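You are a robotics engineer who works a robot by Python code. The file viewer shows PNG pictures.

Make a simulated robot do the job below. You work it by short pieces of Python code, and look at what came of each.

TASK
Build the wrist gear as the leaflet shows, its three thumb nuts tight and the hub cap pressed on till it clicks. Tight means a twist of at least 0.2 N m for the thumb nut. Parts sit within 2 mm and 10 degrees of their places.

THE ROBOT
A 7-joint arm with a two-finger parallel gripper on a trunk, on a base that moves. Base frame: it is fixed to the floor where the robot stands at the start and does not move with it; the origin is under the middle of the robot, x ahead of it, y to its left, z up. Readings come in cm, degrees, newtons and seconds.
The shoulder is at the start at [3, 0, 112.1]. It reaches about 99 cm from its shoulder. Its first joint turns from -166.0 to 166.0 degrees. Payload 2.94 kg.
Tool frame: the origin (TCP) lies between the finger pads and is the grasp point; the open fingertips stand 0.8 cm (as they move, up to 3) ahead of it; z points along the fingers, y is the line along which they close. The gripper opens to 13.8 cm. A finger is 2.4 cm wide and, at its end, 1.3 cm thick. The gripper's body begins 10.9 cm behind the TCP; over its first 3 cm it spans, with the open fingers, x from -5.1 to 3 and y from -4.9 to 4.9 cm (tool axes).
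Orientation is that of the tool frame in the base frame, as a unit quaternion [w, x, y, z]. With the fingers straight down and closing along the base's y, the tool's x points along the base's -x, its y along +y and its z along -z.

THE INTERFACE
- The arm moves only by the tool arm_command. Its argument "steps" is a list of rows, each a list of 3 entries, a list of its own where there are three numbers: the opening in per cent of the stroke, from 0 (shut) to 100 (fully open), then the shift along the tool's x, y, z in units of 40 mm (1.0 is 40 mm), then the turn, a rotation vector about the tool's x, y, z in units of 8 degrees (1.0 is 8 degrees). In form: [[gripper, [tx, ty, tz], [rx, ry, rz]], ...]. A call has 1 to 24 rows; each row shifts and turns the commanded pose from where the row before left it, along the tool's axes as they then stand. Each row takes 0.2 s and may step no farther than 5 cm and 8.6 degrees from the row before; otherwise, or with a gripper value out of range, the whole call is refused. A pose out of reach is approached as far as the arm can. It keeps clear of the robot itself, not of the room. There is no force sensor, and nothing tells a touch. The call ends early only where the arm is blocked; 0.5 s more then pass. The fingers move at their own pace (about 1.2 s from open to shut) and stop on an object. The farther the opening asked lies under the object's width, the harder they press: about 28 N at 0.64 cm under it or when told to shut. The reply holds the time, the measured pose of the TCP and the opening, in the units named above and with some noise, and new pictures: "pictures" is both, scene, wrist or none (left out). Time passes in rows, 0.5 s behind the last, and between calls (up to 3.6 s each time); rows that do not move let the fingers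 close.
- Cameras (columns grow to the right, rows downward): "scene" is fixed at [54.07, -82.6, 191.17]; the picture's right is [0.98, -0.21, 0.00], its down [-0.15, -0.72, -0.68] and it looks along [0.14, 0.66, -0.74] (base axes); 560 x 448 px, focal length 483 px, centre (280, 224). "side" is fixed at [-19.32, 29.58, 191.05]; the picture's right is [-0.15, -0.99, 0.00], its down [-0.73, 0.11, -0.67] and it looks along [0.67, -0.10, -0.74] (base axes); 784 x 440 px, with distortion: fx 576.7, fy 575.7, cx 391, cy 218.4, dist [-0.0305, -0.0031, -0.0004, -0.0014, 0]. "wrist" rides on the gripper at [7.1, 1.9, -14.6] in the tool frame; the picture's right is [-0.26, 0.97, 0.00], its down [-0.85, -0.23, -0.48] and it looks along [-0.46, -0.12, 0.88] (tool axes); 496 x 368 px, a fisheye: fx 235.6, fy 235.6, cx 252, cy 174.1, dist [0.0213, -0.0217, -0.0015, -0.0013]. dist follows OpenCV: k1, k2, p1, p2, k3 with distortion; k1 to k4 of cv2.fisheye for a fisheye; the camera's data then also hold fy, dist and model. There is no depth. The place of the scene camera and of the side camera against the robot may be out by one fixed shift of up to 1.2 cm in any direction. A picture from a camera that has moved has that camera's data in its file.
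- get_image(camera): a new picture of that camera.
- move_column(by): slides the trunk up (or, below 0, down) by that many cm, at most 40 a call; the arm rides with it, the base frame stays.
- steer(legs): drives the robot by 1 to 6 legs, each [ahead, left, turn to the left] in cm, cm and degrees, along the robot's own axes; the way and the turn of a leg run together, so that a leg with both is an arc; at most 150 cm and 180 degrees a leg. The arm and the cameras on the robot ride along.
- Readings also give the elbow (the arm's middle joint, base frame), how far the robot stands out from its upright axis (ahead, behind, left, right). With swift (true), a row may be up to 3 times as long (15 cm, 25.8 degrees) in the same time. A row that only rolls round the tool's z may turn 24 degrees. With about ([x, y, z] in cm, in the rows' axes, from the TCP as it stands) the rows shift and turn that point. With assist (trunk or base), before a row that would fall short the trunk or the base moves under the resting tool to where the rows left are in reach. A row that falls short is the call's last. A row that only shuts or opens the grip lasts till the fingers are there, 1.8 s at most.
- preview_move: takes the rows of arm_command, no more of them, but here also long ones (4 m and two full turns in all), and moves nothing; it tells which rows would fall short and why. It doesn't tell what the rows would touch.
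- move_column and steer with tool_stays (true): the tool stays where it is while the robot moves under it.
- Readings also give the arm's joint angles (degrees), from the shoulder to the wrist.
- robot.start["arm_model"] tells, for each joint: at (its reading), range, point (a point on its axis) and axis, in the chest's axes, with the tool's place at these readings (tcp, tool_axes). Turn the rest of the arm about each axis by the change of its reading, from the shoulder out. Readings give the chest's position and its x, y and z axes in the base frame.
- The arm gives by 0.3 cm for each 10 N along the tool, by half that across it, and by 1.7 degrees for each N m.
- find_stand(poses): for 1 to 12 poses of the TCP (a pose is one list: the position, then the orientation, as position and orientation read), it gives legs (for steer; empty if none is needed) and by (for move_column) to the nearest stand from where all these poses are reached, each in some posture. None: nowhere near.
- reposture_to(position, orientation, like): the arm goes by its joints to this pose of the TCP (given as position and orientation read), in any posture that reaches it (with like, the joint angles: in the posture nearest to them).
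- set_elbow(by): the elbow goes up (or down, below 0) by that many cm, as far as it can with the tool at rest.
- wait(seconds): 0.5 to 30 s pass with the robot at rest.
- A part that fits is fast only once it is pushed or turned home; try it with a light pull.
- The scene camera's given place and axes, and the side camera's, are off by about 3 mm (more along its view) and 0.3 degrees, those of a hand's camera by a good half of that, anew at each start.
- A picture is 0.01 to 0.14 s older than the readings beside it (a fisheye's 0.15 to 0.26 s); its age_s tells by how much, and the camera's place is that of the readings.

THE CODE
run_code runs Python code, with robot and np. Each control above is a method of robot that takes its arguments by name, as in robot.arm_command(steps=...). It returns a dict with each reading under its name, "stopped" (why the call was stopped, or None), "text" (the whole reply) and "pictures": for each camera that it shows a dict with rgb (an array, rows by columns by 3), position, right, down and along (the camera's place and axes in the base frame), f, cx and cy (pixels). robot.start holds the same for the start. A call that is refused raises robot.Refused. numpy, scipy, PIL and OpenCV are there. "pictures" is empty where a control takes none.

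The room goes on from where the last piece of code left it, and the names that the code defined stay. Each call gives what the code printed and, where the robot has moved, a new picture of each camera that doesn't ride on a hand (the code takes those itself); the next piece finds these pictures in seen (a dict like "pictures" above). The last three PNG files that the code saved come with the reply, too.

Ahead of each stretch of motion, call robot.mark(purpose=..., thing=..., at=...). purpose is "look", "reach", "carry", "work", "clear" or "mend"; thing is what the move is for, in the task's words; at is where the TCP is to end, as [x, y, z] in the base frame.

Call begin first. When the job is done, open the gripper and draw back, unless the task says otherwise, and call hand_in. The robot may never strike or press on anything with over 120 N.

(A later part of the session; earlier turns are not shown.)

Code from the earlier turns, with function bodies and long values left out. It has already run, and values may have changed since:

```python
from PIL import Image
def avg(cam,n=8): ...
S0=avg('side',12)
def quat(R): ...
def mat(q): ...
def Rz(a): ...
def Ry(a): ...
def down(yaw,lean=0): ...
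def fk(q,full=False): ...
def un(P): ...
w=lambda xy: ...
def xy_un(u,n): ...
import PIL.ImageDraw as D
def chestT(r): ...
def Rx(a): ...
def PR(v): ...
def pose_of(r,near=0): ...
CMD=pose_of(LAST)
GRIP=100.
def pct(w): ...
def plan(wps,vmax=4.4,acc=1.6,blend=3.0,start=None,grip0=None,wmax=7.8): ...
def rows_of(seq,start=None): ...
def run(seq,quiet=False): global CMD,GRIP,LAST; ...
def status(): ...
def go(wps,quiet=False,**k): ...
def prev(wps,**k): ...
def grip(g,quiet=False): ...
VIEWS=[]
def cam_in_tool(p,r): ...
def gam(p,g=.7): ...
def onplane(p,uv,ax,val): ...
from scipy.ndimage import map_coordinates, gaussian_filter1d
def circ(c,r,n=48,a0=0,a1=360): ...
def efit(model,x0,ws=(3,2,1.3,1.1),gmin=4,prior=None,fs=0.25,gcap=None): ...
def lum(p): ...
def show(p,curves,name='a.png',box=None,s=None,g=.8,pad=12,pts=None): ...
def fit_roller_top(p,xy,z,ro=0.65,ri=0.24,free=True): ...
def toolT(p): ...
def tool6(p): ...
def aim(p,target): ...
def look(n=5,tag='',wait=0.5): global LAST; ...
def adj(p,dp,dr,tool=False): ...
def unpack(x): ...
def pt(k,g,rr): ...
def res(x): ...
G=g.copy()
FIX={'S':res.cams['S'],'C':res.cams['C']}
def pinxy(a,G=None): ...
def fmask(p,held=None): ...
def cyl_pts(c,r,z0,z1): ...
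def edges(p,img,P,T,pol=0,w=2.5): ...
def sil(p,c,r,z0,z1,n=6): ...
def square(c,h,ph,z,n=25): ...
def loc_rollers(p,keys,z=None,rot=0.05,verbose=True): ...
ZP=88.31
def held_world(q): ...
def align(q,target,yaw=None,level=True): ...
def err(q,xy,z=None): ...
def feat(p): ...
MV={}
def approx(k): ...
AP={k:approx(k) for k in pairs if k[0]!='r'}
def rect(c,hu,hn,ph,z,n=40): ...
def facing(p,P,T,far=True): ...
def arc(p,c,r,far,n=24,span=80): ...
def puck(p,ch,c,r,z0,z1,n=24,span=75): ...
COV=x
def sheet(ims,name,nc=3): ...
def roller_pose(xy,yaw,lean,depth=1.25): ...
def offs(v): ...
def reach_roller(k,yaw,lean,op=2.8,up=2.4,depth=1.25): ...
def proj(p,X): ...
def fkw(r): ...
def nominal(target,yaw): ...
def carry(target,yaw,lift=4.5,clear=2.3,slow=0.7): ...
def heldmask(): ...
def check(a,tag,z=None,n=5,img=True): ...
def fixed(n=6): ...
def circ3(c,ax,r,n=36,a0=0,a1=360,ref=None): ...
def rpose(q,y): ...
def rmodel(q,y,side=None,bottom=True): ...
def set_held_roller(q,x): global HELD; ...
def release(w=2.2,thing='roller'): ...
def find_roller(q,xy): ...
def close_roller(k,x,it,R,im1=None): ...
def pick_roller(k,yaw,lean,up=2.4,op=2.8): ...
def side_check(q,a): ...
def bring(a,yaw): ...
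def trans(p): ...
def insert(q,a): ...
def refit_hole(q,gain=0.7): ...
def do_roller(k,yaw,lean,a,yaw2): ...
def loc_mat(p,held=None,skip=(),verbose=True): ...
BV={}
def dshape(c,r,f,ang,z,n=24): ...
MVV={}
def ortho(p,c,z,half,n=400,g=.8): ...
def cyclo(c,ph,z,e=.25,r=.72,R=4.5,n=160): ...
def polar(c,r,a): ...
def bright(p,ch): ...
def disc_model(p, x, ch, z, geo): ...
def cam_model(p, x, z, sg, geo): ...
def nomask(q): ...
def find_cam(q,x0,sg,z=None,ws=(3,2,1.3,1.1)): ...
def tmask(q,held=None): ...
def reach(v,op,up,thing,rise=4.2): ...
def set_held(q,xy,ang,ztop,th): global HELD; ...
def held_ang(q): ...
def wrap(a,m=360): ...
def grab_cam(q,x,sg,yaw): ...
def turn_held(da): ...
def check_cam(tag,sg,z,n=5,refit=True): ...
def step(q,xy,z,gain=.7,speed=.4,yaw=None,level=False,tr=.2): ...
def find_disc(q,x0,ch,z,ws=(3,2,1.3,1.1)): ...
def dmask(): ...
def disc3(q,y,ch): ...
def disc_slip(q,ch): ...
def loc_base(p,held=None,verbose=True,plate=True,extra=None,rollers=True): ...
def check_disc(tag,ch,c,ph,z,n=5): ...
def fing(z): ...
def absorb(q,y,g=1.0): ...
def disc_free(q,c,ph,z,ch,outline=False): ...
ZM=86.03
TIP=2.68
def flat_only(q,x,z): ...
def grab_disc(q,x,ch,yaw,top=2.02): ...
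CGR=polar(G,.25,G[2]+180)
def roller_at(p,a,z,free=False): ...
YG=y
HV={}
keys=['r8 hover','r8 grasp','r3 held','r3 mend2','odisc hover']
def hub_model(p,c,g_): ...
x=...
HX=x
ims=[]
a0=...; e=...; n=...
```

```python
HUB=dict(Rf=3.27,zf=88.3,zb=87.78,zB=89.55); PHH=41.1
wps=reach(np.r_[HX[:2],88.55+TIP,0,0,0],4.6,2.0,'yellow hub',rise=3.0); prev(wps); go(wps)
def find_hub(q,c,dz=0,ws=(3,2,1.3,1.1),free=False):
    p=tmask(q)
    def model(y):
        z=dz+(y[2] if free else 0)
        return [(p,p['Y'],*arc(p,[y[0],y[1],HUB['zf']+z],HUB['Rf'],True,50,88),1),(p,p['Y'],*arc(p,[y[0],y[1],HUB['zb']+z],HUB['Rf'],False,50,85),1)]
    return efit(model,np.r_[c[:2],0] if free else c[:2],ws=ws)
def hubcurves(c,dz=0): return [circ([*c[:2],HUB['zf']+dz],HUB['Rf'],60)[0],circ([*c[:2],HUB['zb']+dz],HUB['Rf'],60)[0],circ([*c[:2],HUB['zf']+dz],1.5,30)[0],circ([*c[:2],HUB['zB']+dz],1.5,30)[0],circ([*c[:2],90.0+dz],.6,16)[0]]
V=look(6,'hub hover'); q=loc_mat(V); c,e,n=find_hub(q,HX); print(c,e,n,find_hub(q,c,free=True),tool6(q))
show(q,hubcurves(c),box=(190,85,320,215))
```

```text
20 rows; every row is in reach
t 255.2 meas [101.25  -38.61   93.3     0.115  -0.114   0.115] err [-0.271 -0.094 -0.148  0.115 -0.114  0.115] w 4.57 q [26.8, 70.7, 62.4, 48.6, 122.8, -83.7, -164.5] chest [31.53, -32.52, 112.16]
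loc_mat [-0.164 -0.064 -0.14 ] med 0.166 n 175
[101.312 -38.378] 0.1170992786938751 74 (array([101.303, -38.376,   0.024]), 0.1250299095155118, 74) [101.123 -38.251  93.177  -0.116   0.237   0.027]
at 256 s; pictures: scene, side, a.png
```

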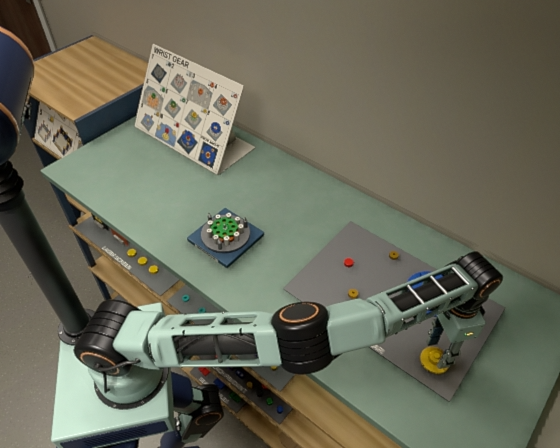

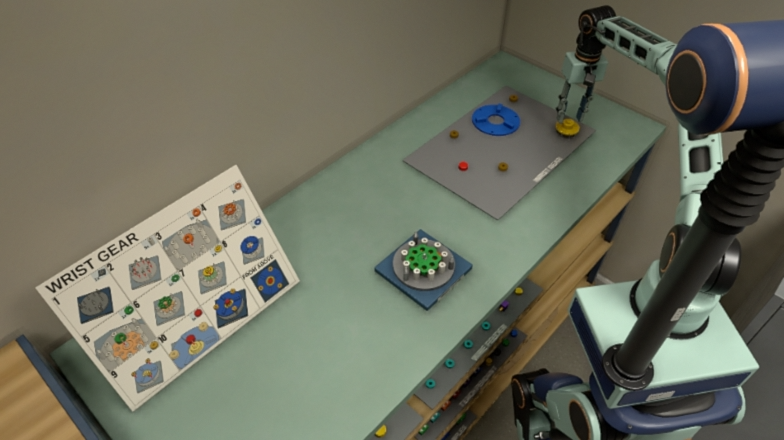

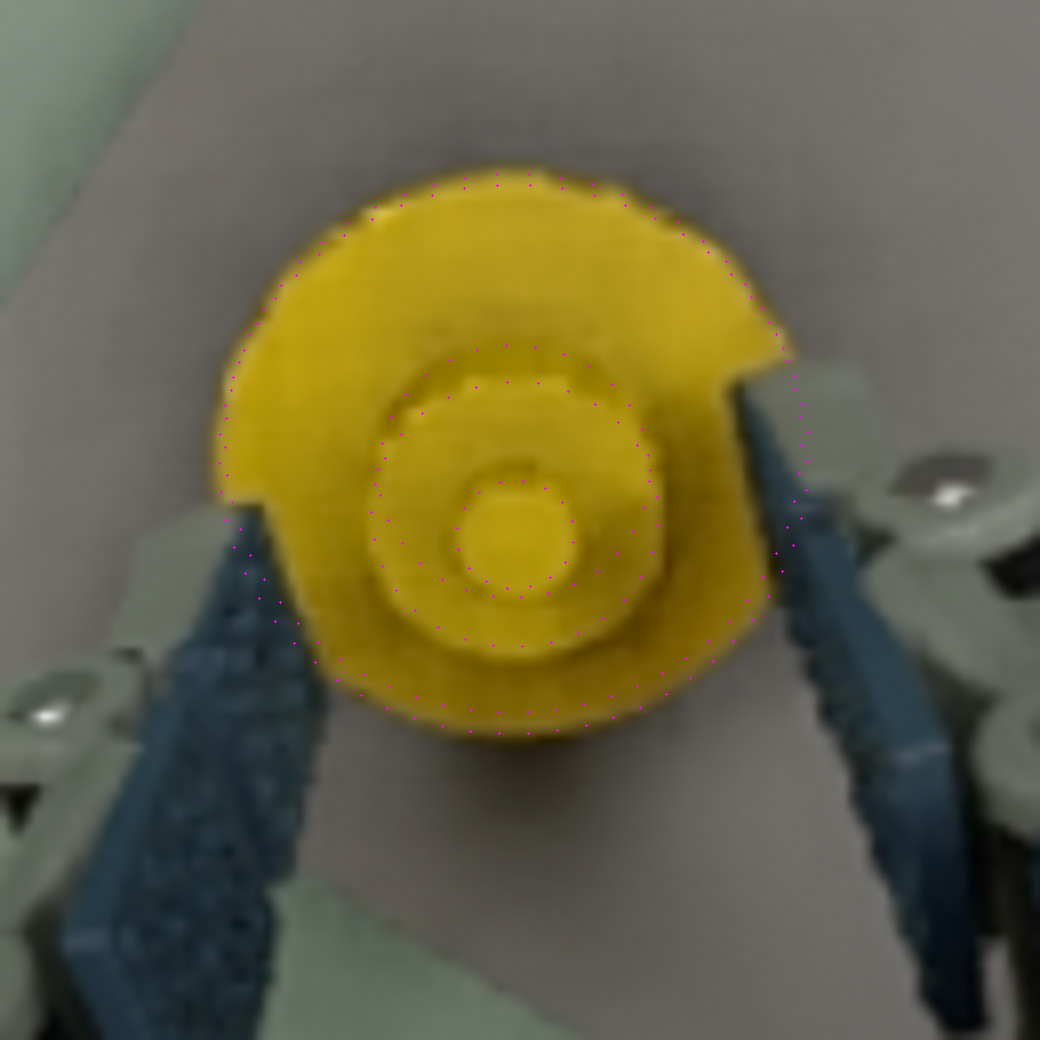

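```python
t=aim(q,np.r_[c,88.6+TIP,-0.1,0,0])+0.5*trans(q)
go([(t+[0,0,1.0,0,0,0],),(t,None,0.45)],blend=.5,quiet=True)
V=look(4,'hub grasp'); q=loc_mat(V); c,e,n=find_hub(q,c); tp,R=toolT(q); it=R.T@(np.r_[c,88.3]-tp); print(it,e,n)
Sa=avg('side',6)
t=CMD.copy(); seq=[]
if abs(it[1]+.03)>.09: t[:3]+=R[:,1]*(it[1]+.03)*.75; seq=[(t,GRIP),(t,GRIP)]
run(seq+[(t,pct(2.4))])
V=look(8,'hub held'); q=loc_mat(V); c2,e,n=find_hub(q,c); print(c2-c,e,n,find_hub(q,c2,free=True),tool6(q),V['r']['position'])
set_held(q,c2,PHH,HUB['zf'],HUB['zf']-ZM)
Sb=avg('side',6)
show(q,hubcurves(c2),box=(190,85,320,215))
sheet([show(p,[],None,box=(548,108,588,148),s=11,g=.6) for p in (S0,Sa,Sb)],'b.png')
```

```text
loc_mat [-0.136 -0.021 -0.177] med 0.229 n 161
[-0.001  0.012  3.202] 0.14250639540077054 70
t 258.4 meas [101.59  -38.71   91.67    0.001  -0.344   0.229] err [ 0.004 -0.062  0.119 -0.016 -0.107  0.256] w 3.1 q [26.3, 72.3, 61.9, 47.6, 122.3, -83.0, -164.9] chest [31.53, -32.52, 112.16]
loc_mat [-0.142 -0.024 -0.162] med 0.193 n 157
[ 0.016 -0.058] 0.17323899346833202 61 (array([101.284, -38.446,   0.122]), 0.1032743107444123, 63) [101.32  -38.4    91.56   -0.101  -0.291   0.105] [101.59, -38.7, 91.67]
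held {'pt': array([-0.03 , -0.049,  5.53 ]), 'ax': array([-0.005, -0.002,  1.   ]), 'dir': array([-0.752,  0.659, -0.003]), 'th': 2.269999999999996}
at 259 s; pictures: scene, side, a.png, b.png
```

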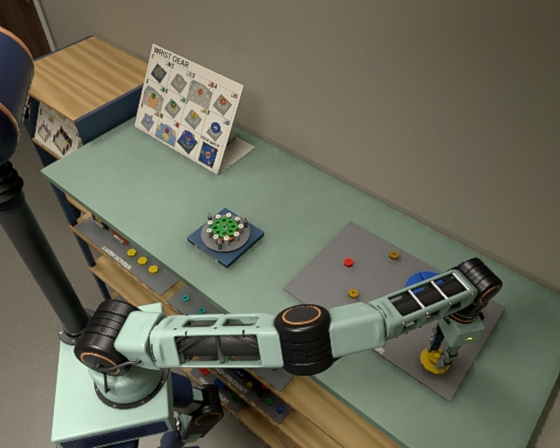

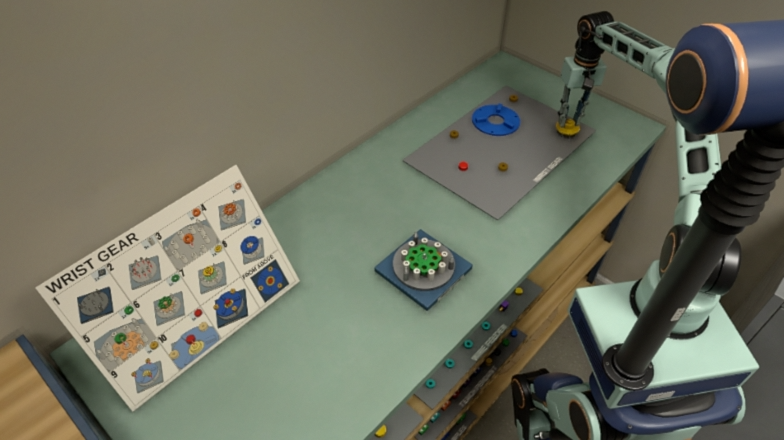

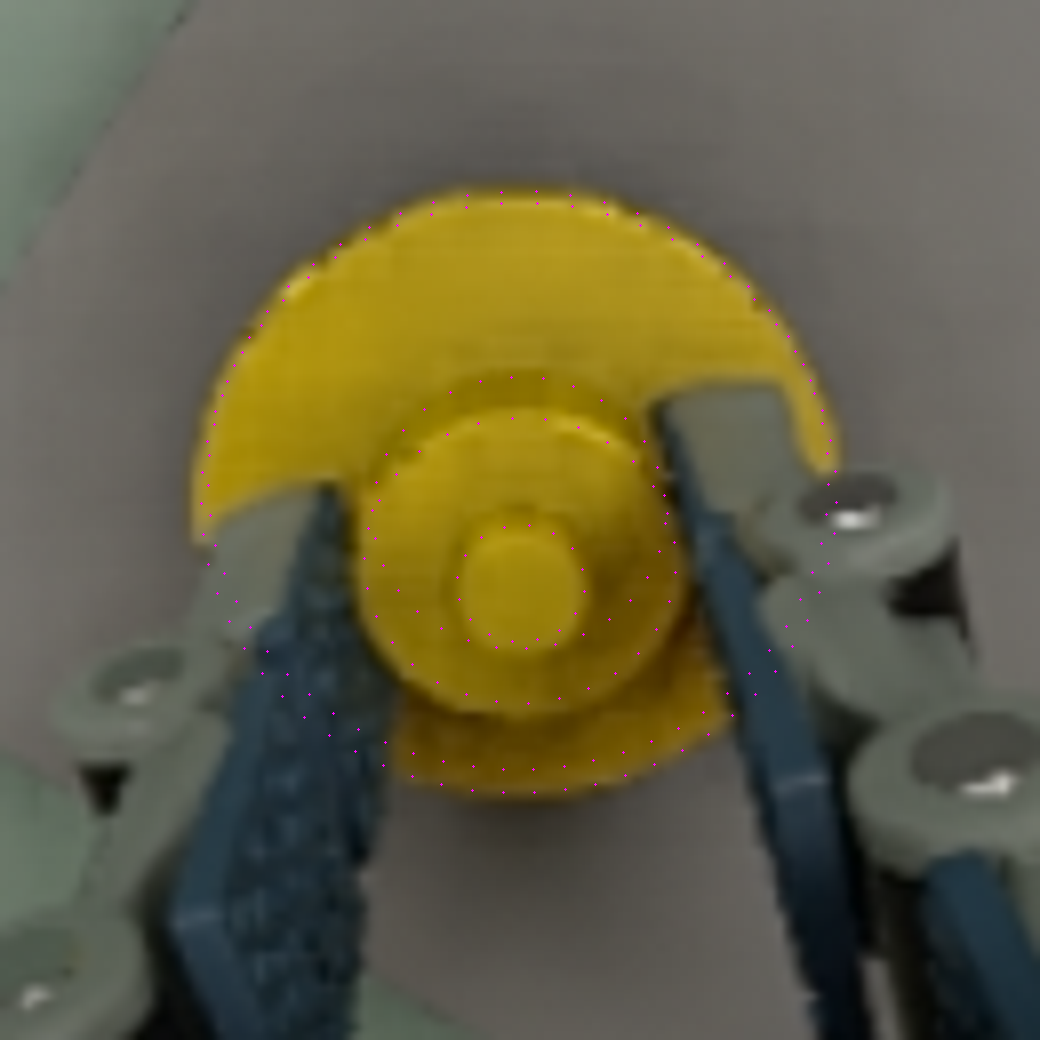

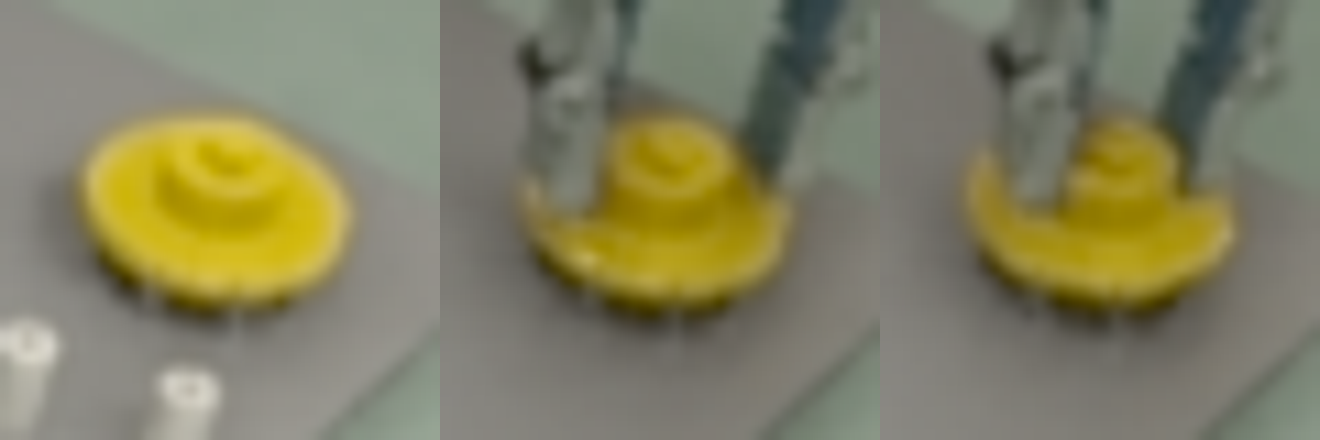

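```python
yf=find_hub(q,c2,free=True)[0]; k=.7; HH=HUB['zf']-ZM
set_held(q,c2+k*(yf[:2]-c2),PHH,HUB['zf']+k*yf[2],HH)
PHT=G[2]-0.8; ZG=ZP+2.0; CH=G[:2]+0.4*YG[:2]*0
def hubmask(): return cyl_pts([0,0],3.4,1.3,4.0)
def check_hub(tag,z,n=5):
    V=look(n,tag); q=loc_base(V,hubmask()); b,ax=held_world(q); top=b-ax*HH; ang=held_ang(q)
    y,e,n=find_hub(q,top,dz=top[2]-HUB['zf'],ws=(2,1.3,1.1),free=True)
    print(tag,'err',b-[*CH,z],'ang',wrap(ang-PHT,45),'tilt',np.degrees(ax[:2]),'seen',y[:2]-top[:2],y[2],'%.2f'%e,n,'trans',trans(q)[:2])
    q['im']=show(q,hubcurves(top,top[2]-HUB['zf'])[:2]+[circ([*polar(CGR,2.555,G[2]+45*j),ZG],.61,16)[0] for j in range(8)],box=(170,60,340,230),s=7)
    return q,b-[*CH,z],wrap(ang-PHT,45)
BOFF=np.array([0.13,0.06,0.05,0,0.05,-0.05])
yaw=tool6(q)[3]+wrap(PHT-held_ang(q),45); print(yaw)
wps=carry([*CH,ZG+.5],yaw,lift=4.0,clear=2.7); prev(wps)
robot.mark(purpose='carry',thing='yellow hub',at=[*map(float,wps[-1][0][:3]-[0,0,2.3])])
go(wps,vmax=4.0,acc=1.2)
q,e,da=check_hub('hub over',ZG,8)
```

```text
held {'pt': array([-0.002, -0.054,  5.444]), 'ax': array([-0.005, -0.002,  1.   ]), 'dir': array([-0.752,  0.659, -0.003]), 'th': 2.269999999999996}
-3.617844028782571
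22 rows; every row is in reach
t 263.9 meas [59.35  10.85  96.33  -3.551 -0.236  0.222] err [0.037 0.034 0.026 0.067 0.004 0.167] w 3.1 q [-14.6, 47.3, 66.6, 99.4, 132.8, -66.2, -80.6] chest [31.53, -32.51, 112.13]
loc_base [-0.146  0.013  0.044] med 0.081 n 179
hub over err [0.01  0.081 0.673] ang -0.1038511553891226 tilt [0.198 0.054] seen [-0.006 -0.013] -0.002654908083814035 0.15 62 trans [0.009 0.039]
at 264 s; pictures: scene, side, a.png
```

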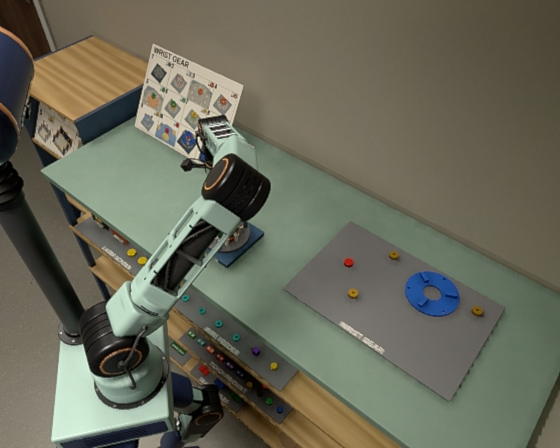

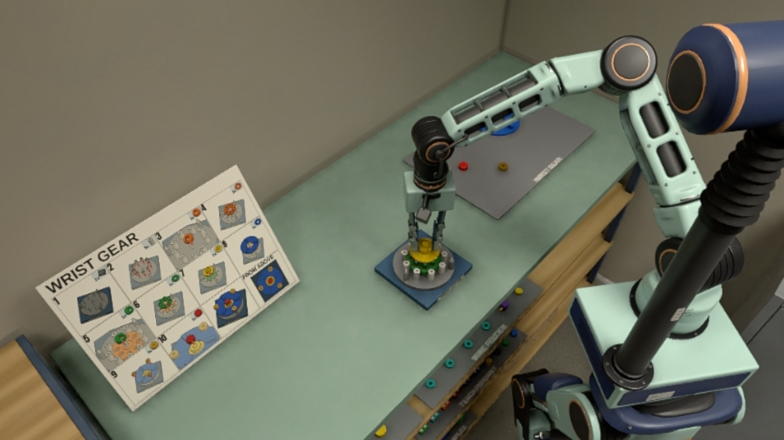

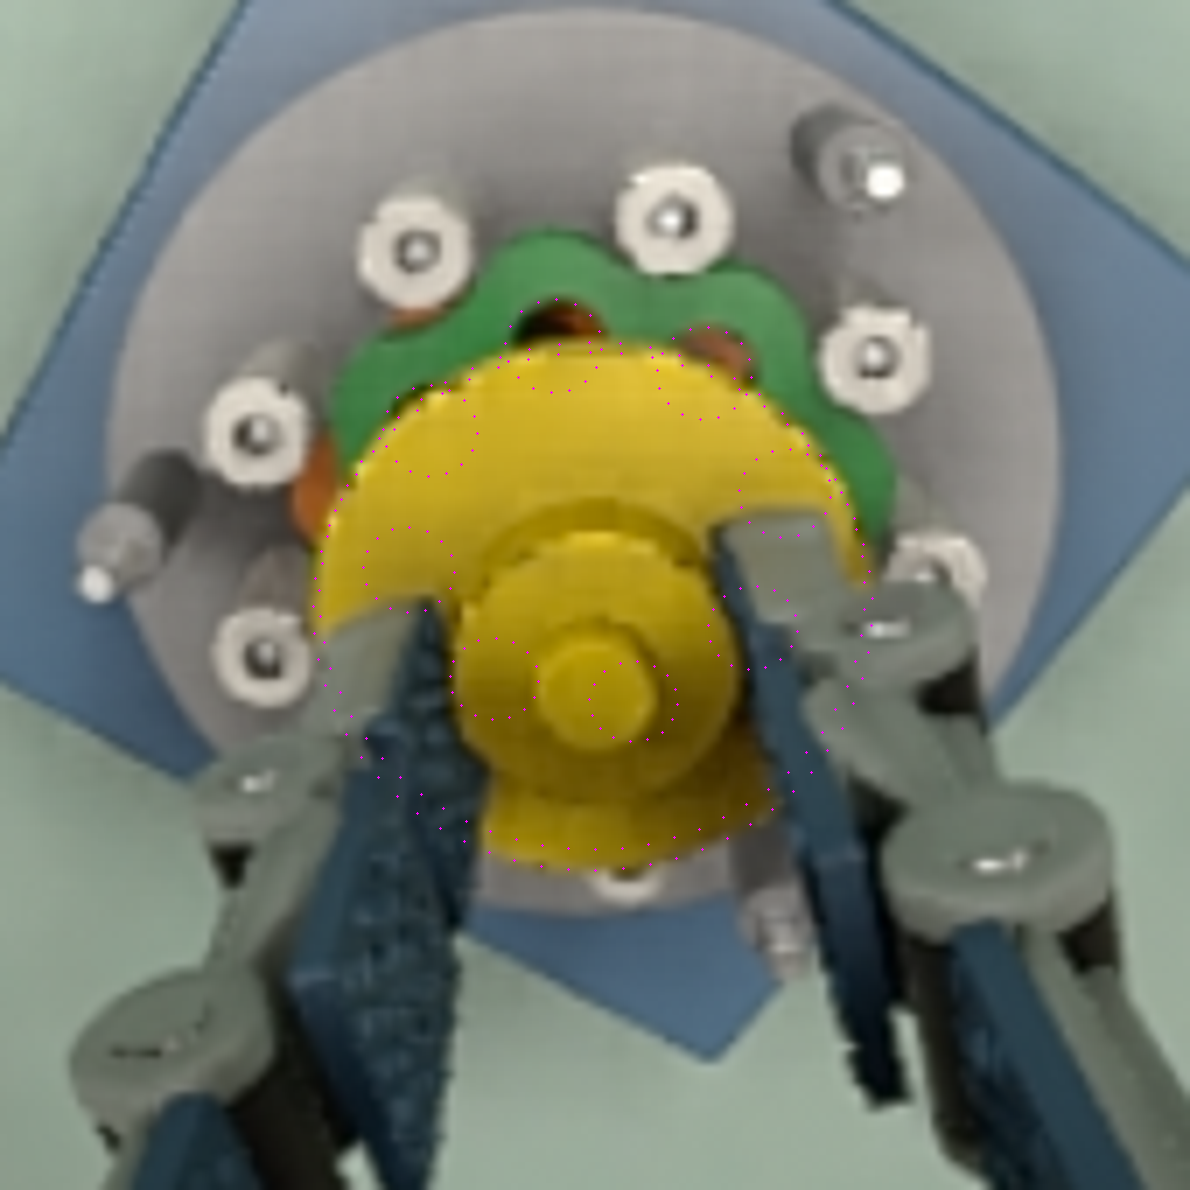

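```python
t=align(q,[*CH,ZG+.15],yaw=-da,level=True); t[:2]=CMD[:2]+.85*(t[:2]-CMD[:2])+.2*trans(q)[:2]
go([(t,None,.25),(t-[0,0,.7,0,0,0],None,.2)],blend=.1,quiet=True)
q,e,da=check_hub('hub green',ZG,4)
if e[2]<-.4:
    step(q,CH,ZG-1.35,gain=.6,speed=.18,tr=.1)
    q,e,da=check_hub('hub orange',ZG,4)
```

```text
loc_base [-0.122 -0.059  0.1  ] med 0.097 n 178
hub green err [-0.011 -0.024 -0.542] ang -0.07593179753905588 tilt [0.209 0.095] seen [ 0.008 -0.011] -0.0185969367040742 0.13 62 trans [ 0.    -0.062]
loc_base [-0.072 -0.028 -0.016] med 0.111 n 185
hub orange err [ 0.014  0.073 -1.388] ang -0.19499734438088012 tilt [0.209 0.096] seen [-0.003 -0.014] 0.014085039714786004 0.12 61 trans [-0.02   0.117]
at 268 s; pictures: scene, side, a.png
```

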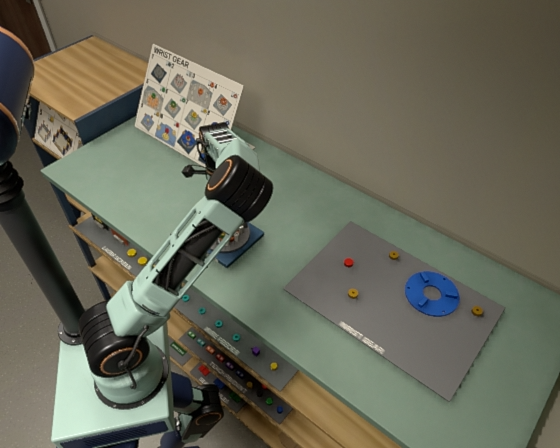

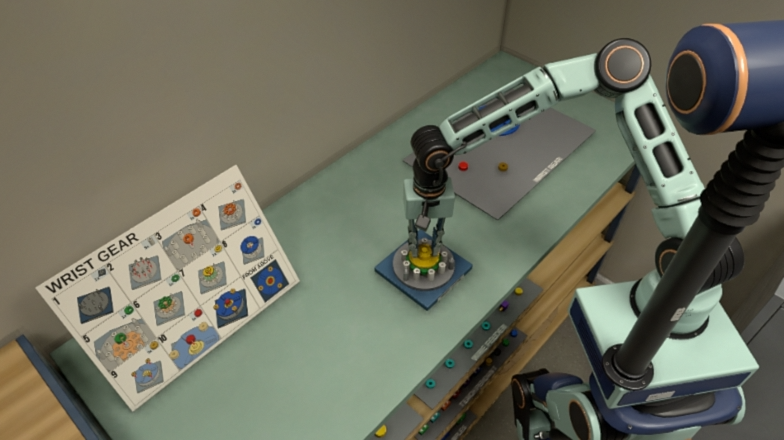

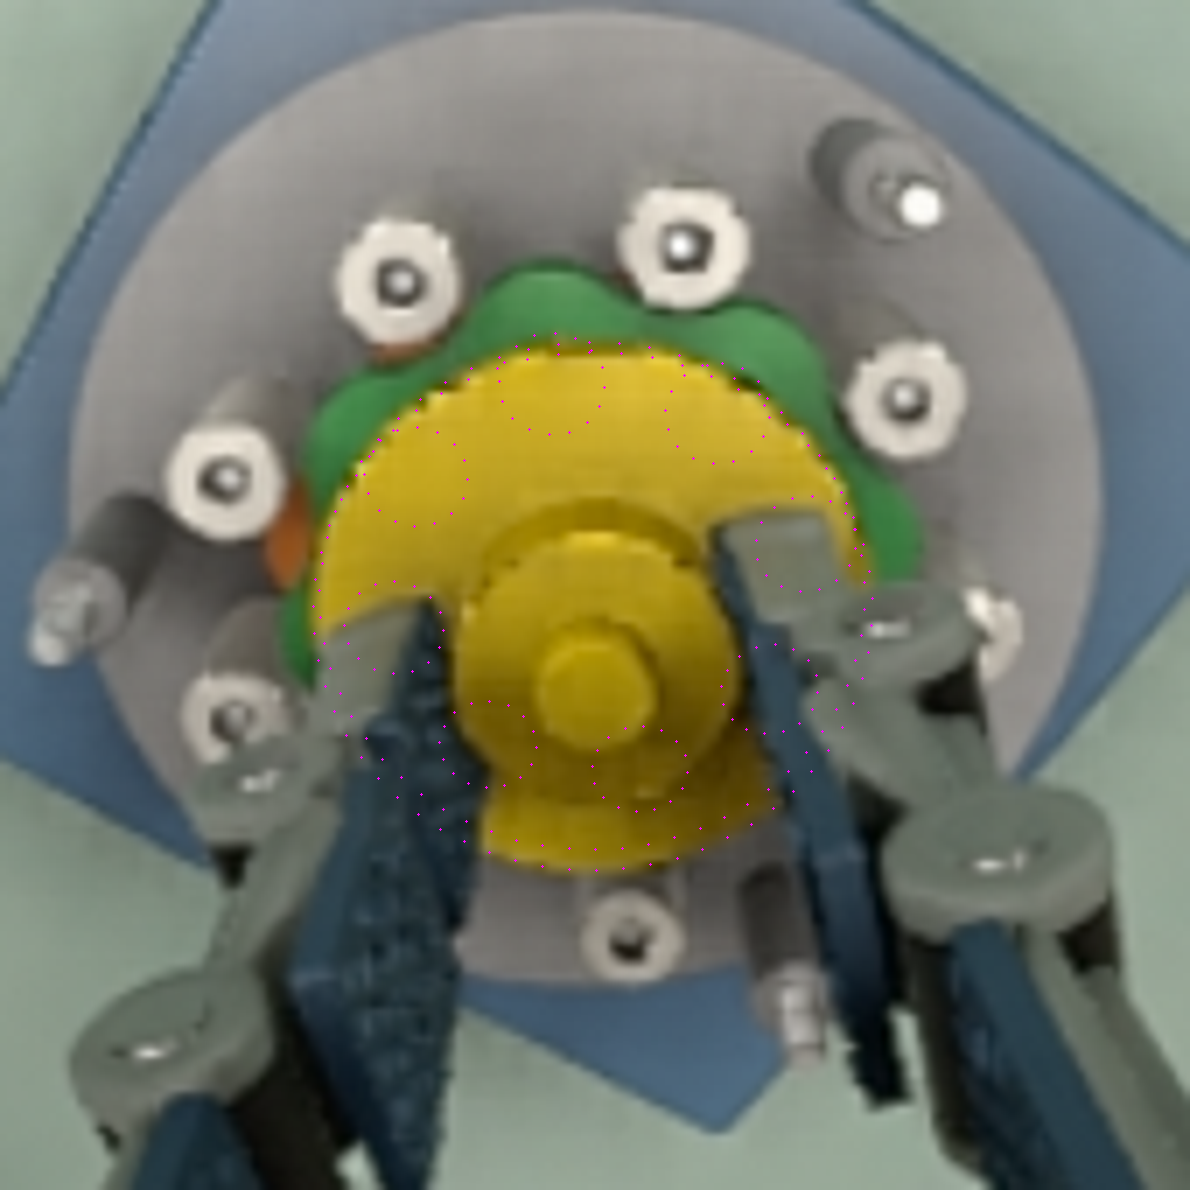

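```python
step(q,CH,ZG-2.0,gain=.4,speed=.2,tr=0)
q,e,da=check_hub('hub seat',ZG,5); status(); print('flange top',held_world(q)[0][2]+HH)
```

```text
loc_base [-0.156 -0.071  0.057] med 0.095 n 184
hub seat err [ 0.018  0.085 -1.653] ang -0.07410154735438823 tilt [0.189 0.268] seen [ 0.003 -0.022] 0.006721628777040608 0.18 60 trans [0.011 0.107]
t 269.8 meas [59.36  10.79  93.97  -3.669 -0.129  0.455] err [ 0.036  0.051  0.309 -0.155  0.306  0.467] w 3.1 q [-15.4, 49.1, 64.8, 100.6, 130.6, -63.7, -79.3] chest [31.51, -32.56, 112.14]
flange top 90.92712966124472
at 270 s; pictures: scene, side, a.png
```

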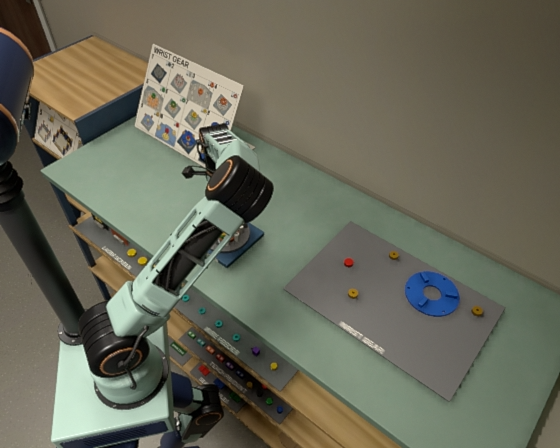

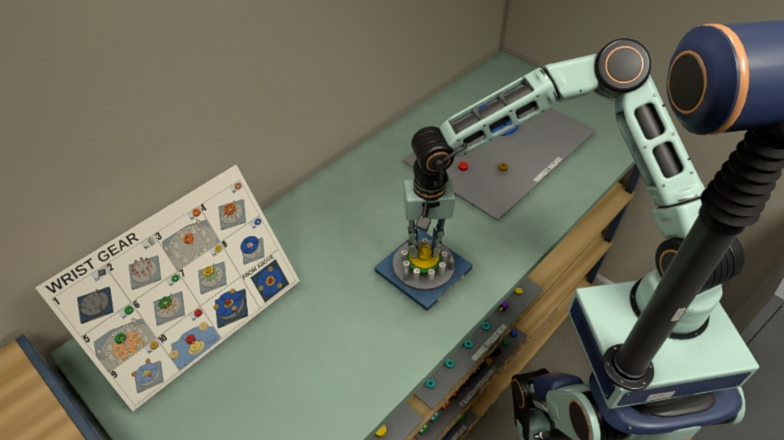

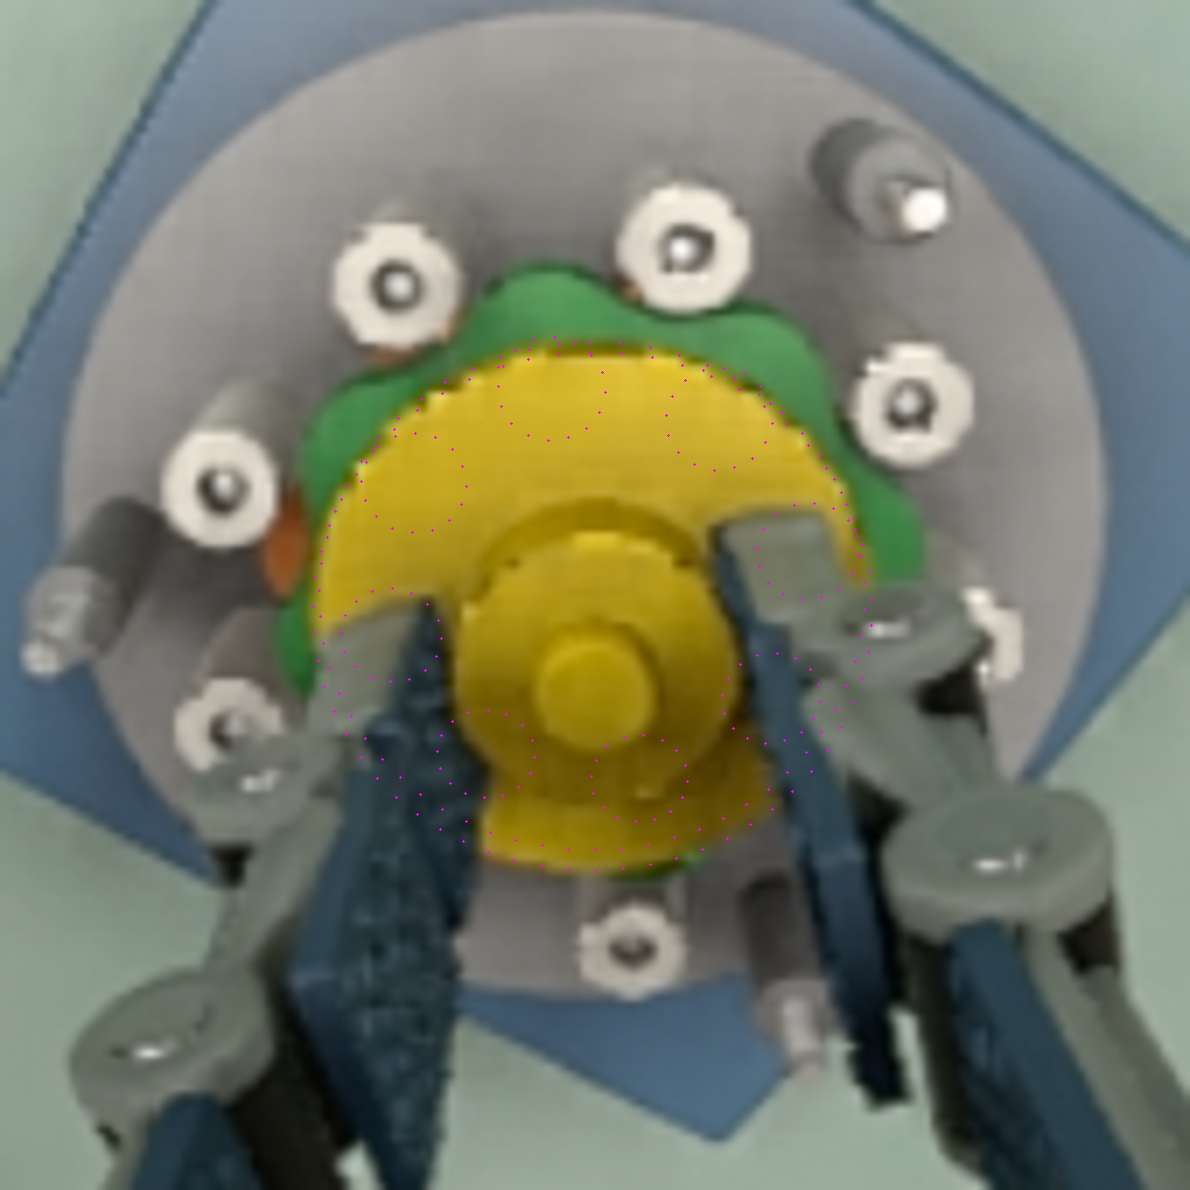

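```python
CV={'r3 high':MV['VA'],'r3 held':MV['VH0'],'r2 hover':MVV['r2 hover'],'r8 hover':MVV['r8 hover'],'r9 hover':MV['r9h']}
for t in ('hub hover','odisc hover','ocam hover'): CV[t]=loc_mat([v for v in VIEWS if v['tag']==t][0],verbose=False)
CV['C']=FIX['C']
sheet([ortho(p,COV,86.6,8,480,.6) for p in CV.values()],'a.png',3)
```

```text
at 270 s; pictures: a.png
```

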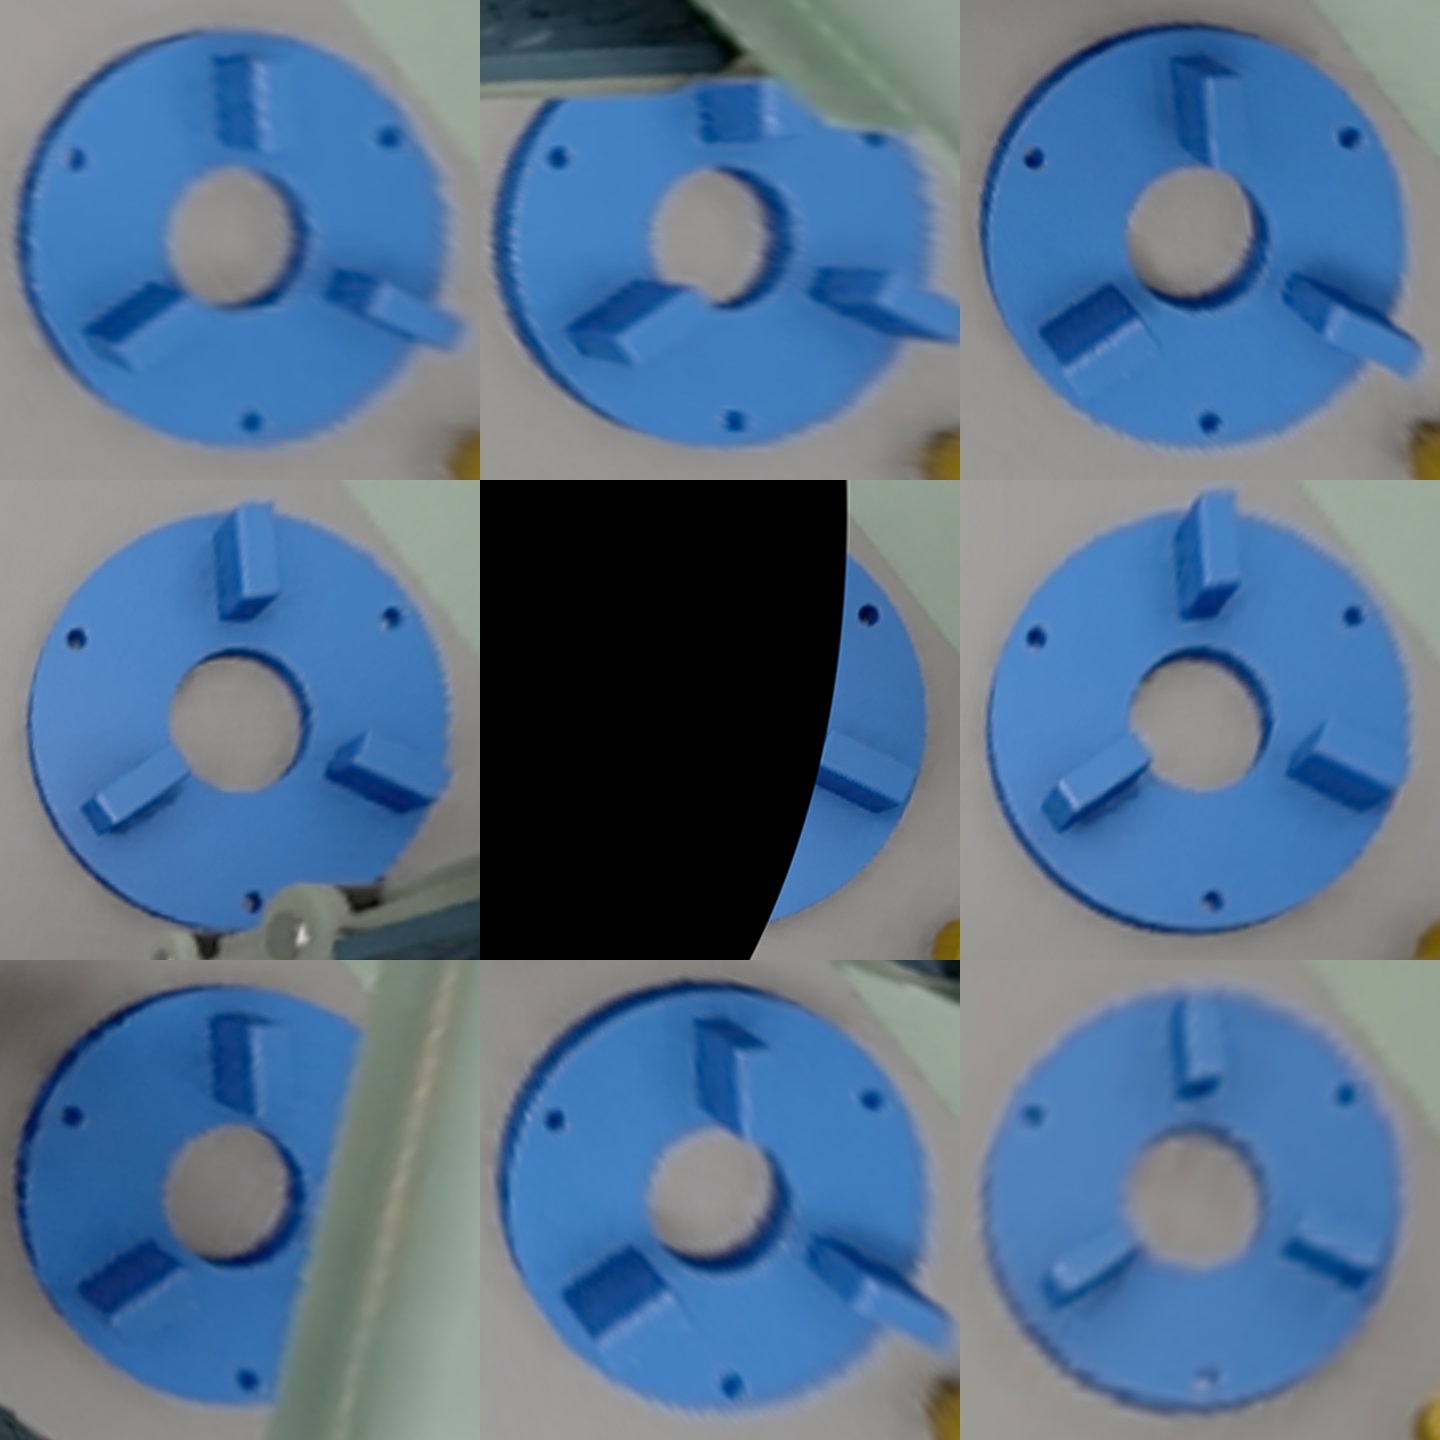

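```python
def cover_model(p,x,z,g_,holes=True):
    # x: cx,cy,hole phase; g_: R,bore,hole circle,hole radius,thickness
    o=[(p,p['BR'],*arc(p,[x[0],x[1],z],g_[0],True,50,85),1),(p,p['BR'],*arc(p,[x[0],x[1],z-g_[4]],g_[0],False,50,80),1),
       (p,p['rgbf'],*circ([x[0],x[1],z],g_[1],40),0)]
    if holes: o+=[(p,p['rgbf'],*circ([*polar(x,g_[2],x[2]+120*j),z],g_[3],20),0) for j in range(3)]
    return o
ks=['r3 high','r2 hover','r8 hover','hub hover','ocam hover']
for k in ks:
    p=CV[k]; x,e,n=efit(lambda x:cover_model(p,x,86.58,x[3:]),[109.3,-19.9,33.8,6.95,2.38,6.05,.35,.55],ws=(2.5,1.5,1.1),gmin=3); print(k,x,'%.2f'%e,n)
# studs
def stud_fit(p,a):
    p=nomask(p); c=polar(G,6.05,G[2]+a)
    return efit(lambda y:[(p,p['L'],*sil(p,y[:2],y[2],88.9,90.6,10),-1)],[*c,.55],ws=(2,1.3,1.1),prior=lambda y:(y[:2]-c)*.3)
ims=[]
for k,a in (('pin0 seat',300),('pin0',60),('pin40 high',180),('pin200',60)):
    p=BV[k]; c=polar(G,6.05,G[2]+a)
    ims.append(show(p,[circ([*c,ZP],.55,20)[0],circ([*c,91.0],.55,20)[0],circ([*c,92.2],.3,12)[0]],None,pad=6,g=.7).resize((400,600)))
sheet(ims,'a.png',4)
XC=np.array([109.3,-19.9,33.8]); gp=polar(XC,4.55,XC[2]+180)
v=np.r_[gp,86.58+.4,-146.2,-9,0]; v[:3]-=PR(v)[:,2]*TIP; print(v,PR(v)[:,2])
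wps=reach(v,3.0,2.2,'blue cover',rise=3.2); prev(wps)
```

```text
r3 high [109.346 -19.894  34.049   6.949   2.39    6.08    0.327   0.354] 0.12 197
r2 hover [109.298 -19.898  33.719   6.976   2.393   6.112   0.333   0.498] 0.11 198
r8 hover [109.374 -19.869  33.763   6.979   2.391   6.102   0.332   0.352] 0.09 153
hub hover [109.399 -19.826  33.757   6.99    2.388   6.123   0.32    0.414] 0.11 193
ocam hover [109.371 -19.974  33.813   6.995   2.389   6.147   0.338   0.496] 0.11 183
[ 105.171  -22.664   89.627 -146.2     -9.       0.   ] [ 0.13   0.087 -0.988]
24 rows; every row is in reach
at 270 s; pictures: scene, side, a.png
```

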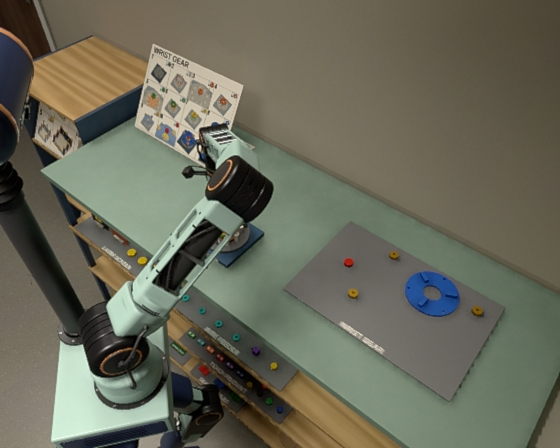

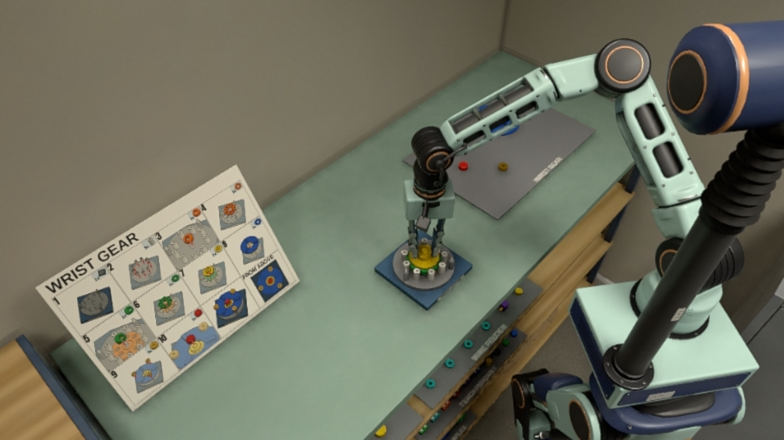

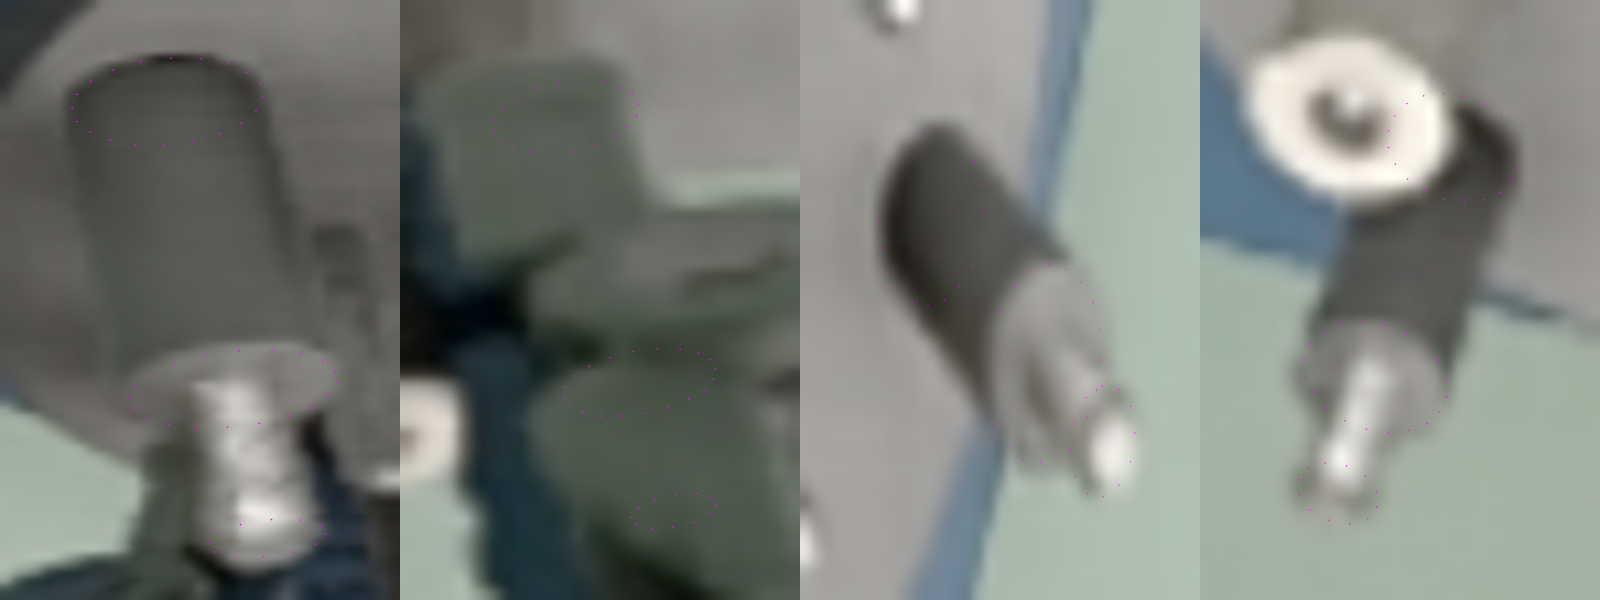

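```python
CVG=[6.985,2.39,6.1,.333,.48]; ZCV=86.55; RS=6.1; ZSH=91.0; ZST=92.38
robot.mark(purpose='clear',thing='yellow hub',at=[*map(float,CMD[:3]+[0,0,3])])
run([(CMD+[0,0,.25,0,0,0],GRIP),(CMD+[0,0,.25,0,0,0],pct(3.9))],True)
wps=reach(v,3.0,2.2,'blue cover',rise=3.0); go(wps)
V=look(6,'cover hover'); q=loc_mat(V); qm=tmask(q)
x,e,n=efit(lambda x:cover_model(qm,x,x[3],CVG),np.r_[XC,ZCV],ws=(3,2,1.3,1.1),gmin=3); print(x,e,n,tool6(q))
def rib(x,z,h=1.2,k=180):
    a=np.radians(x[2]+k); e_=np.array([np.cos(a),np.sin(a)]); t=np.array([-e_[1],e_[0]])
    return np.array([[*(x[:2]+r*e_+s*t),zz] for zz in (z,z+h) for r,s in [(r,s) for r in np.linspace(3.3,6.0,10) for s in (-.5,.5)]])
show(q,[m[2] for m in cover_model(q,x,x[3],CVG)]+[rib(x,x[3])],box=(140,0,370,210),s=6,g=.6)
```

```text
t 275.8 meas [ 105.32   -22.74    92.08  -146.094   -8.952   -0.268] err [-0.051  0.024  0.018  0.106  0.048 -0.268] w 3.04 q [9.5, 67.4, 43.9, 45.4, 141.5, -69.6, -13.4] chest [31.55, -32.62, 111.88]
loc_mat [-0.039  0.401 -0.005] med 0.149 n 205
[109.318 -19.983  33.762  86.788] 0.22959452052063345 183 [ 105.327  -22.499   91.988 -146.199   -8.768   -0.191]
at 276 s; pictures: scene, side, a.png
```

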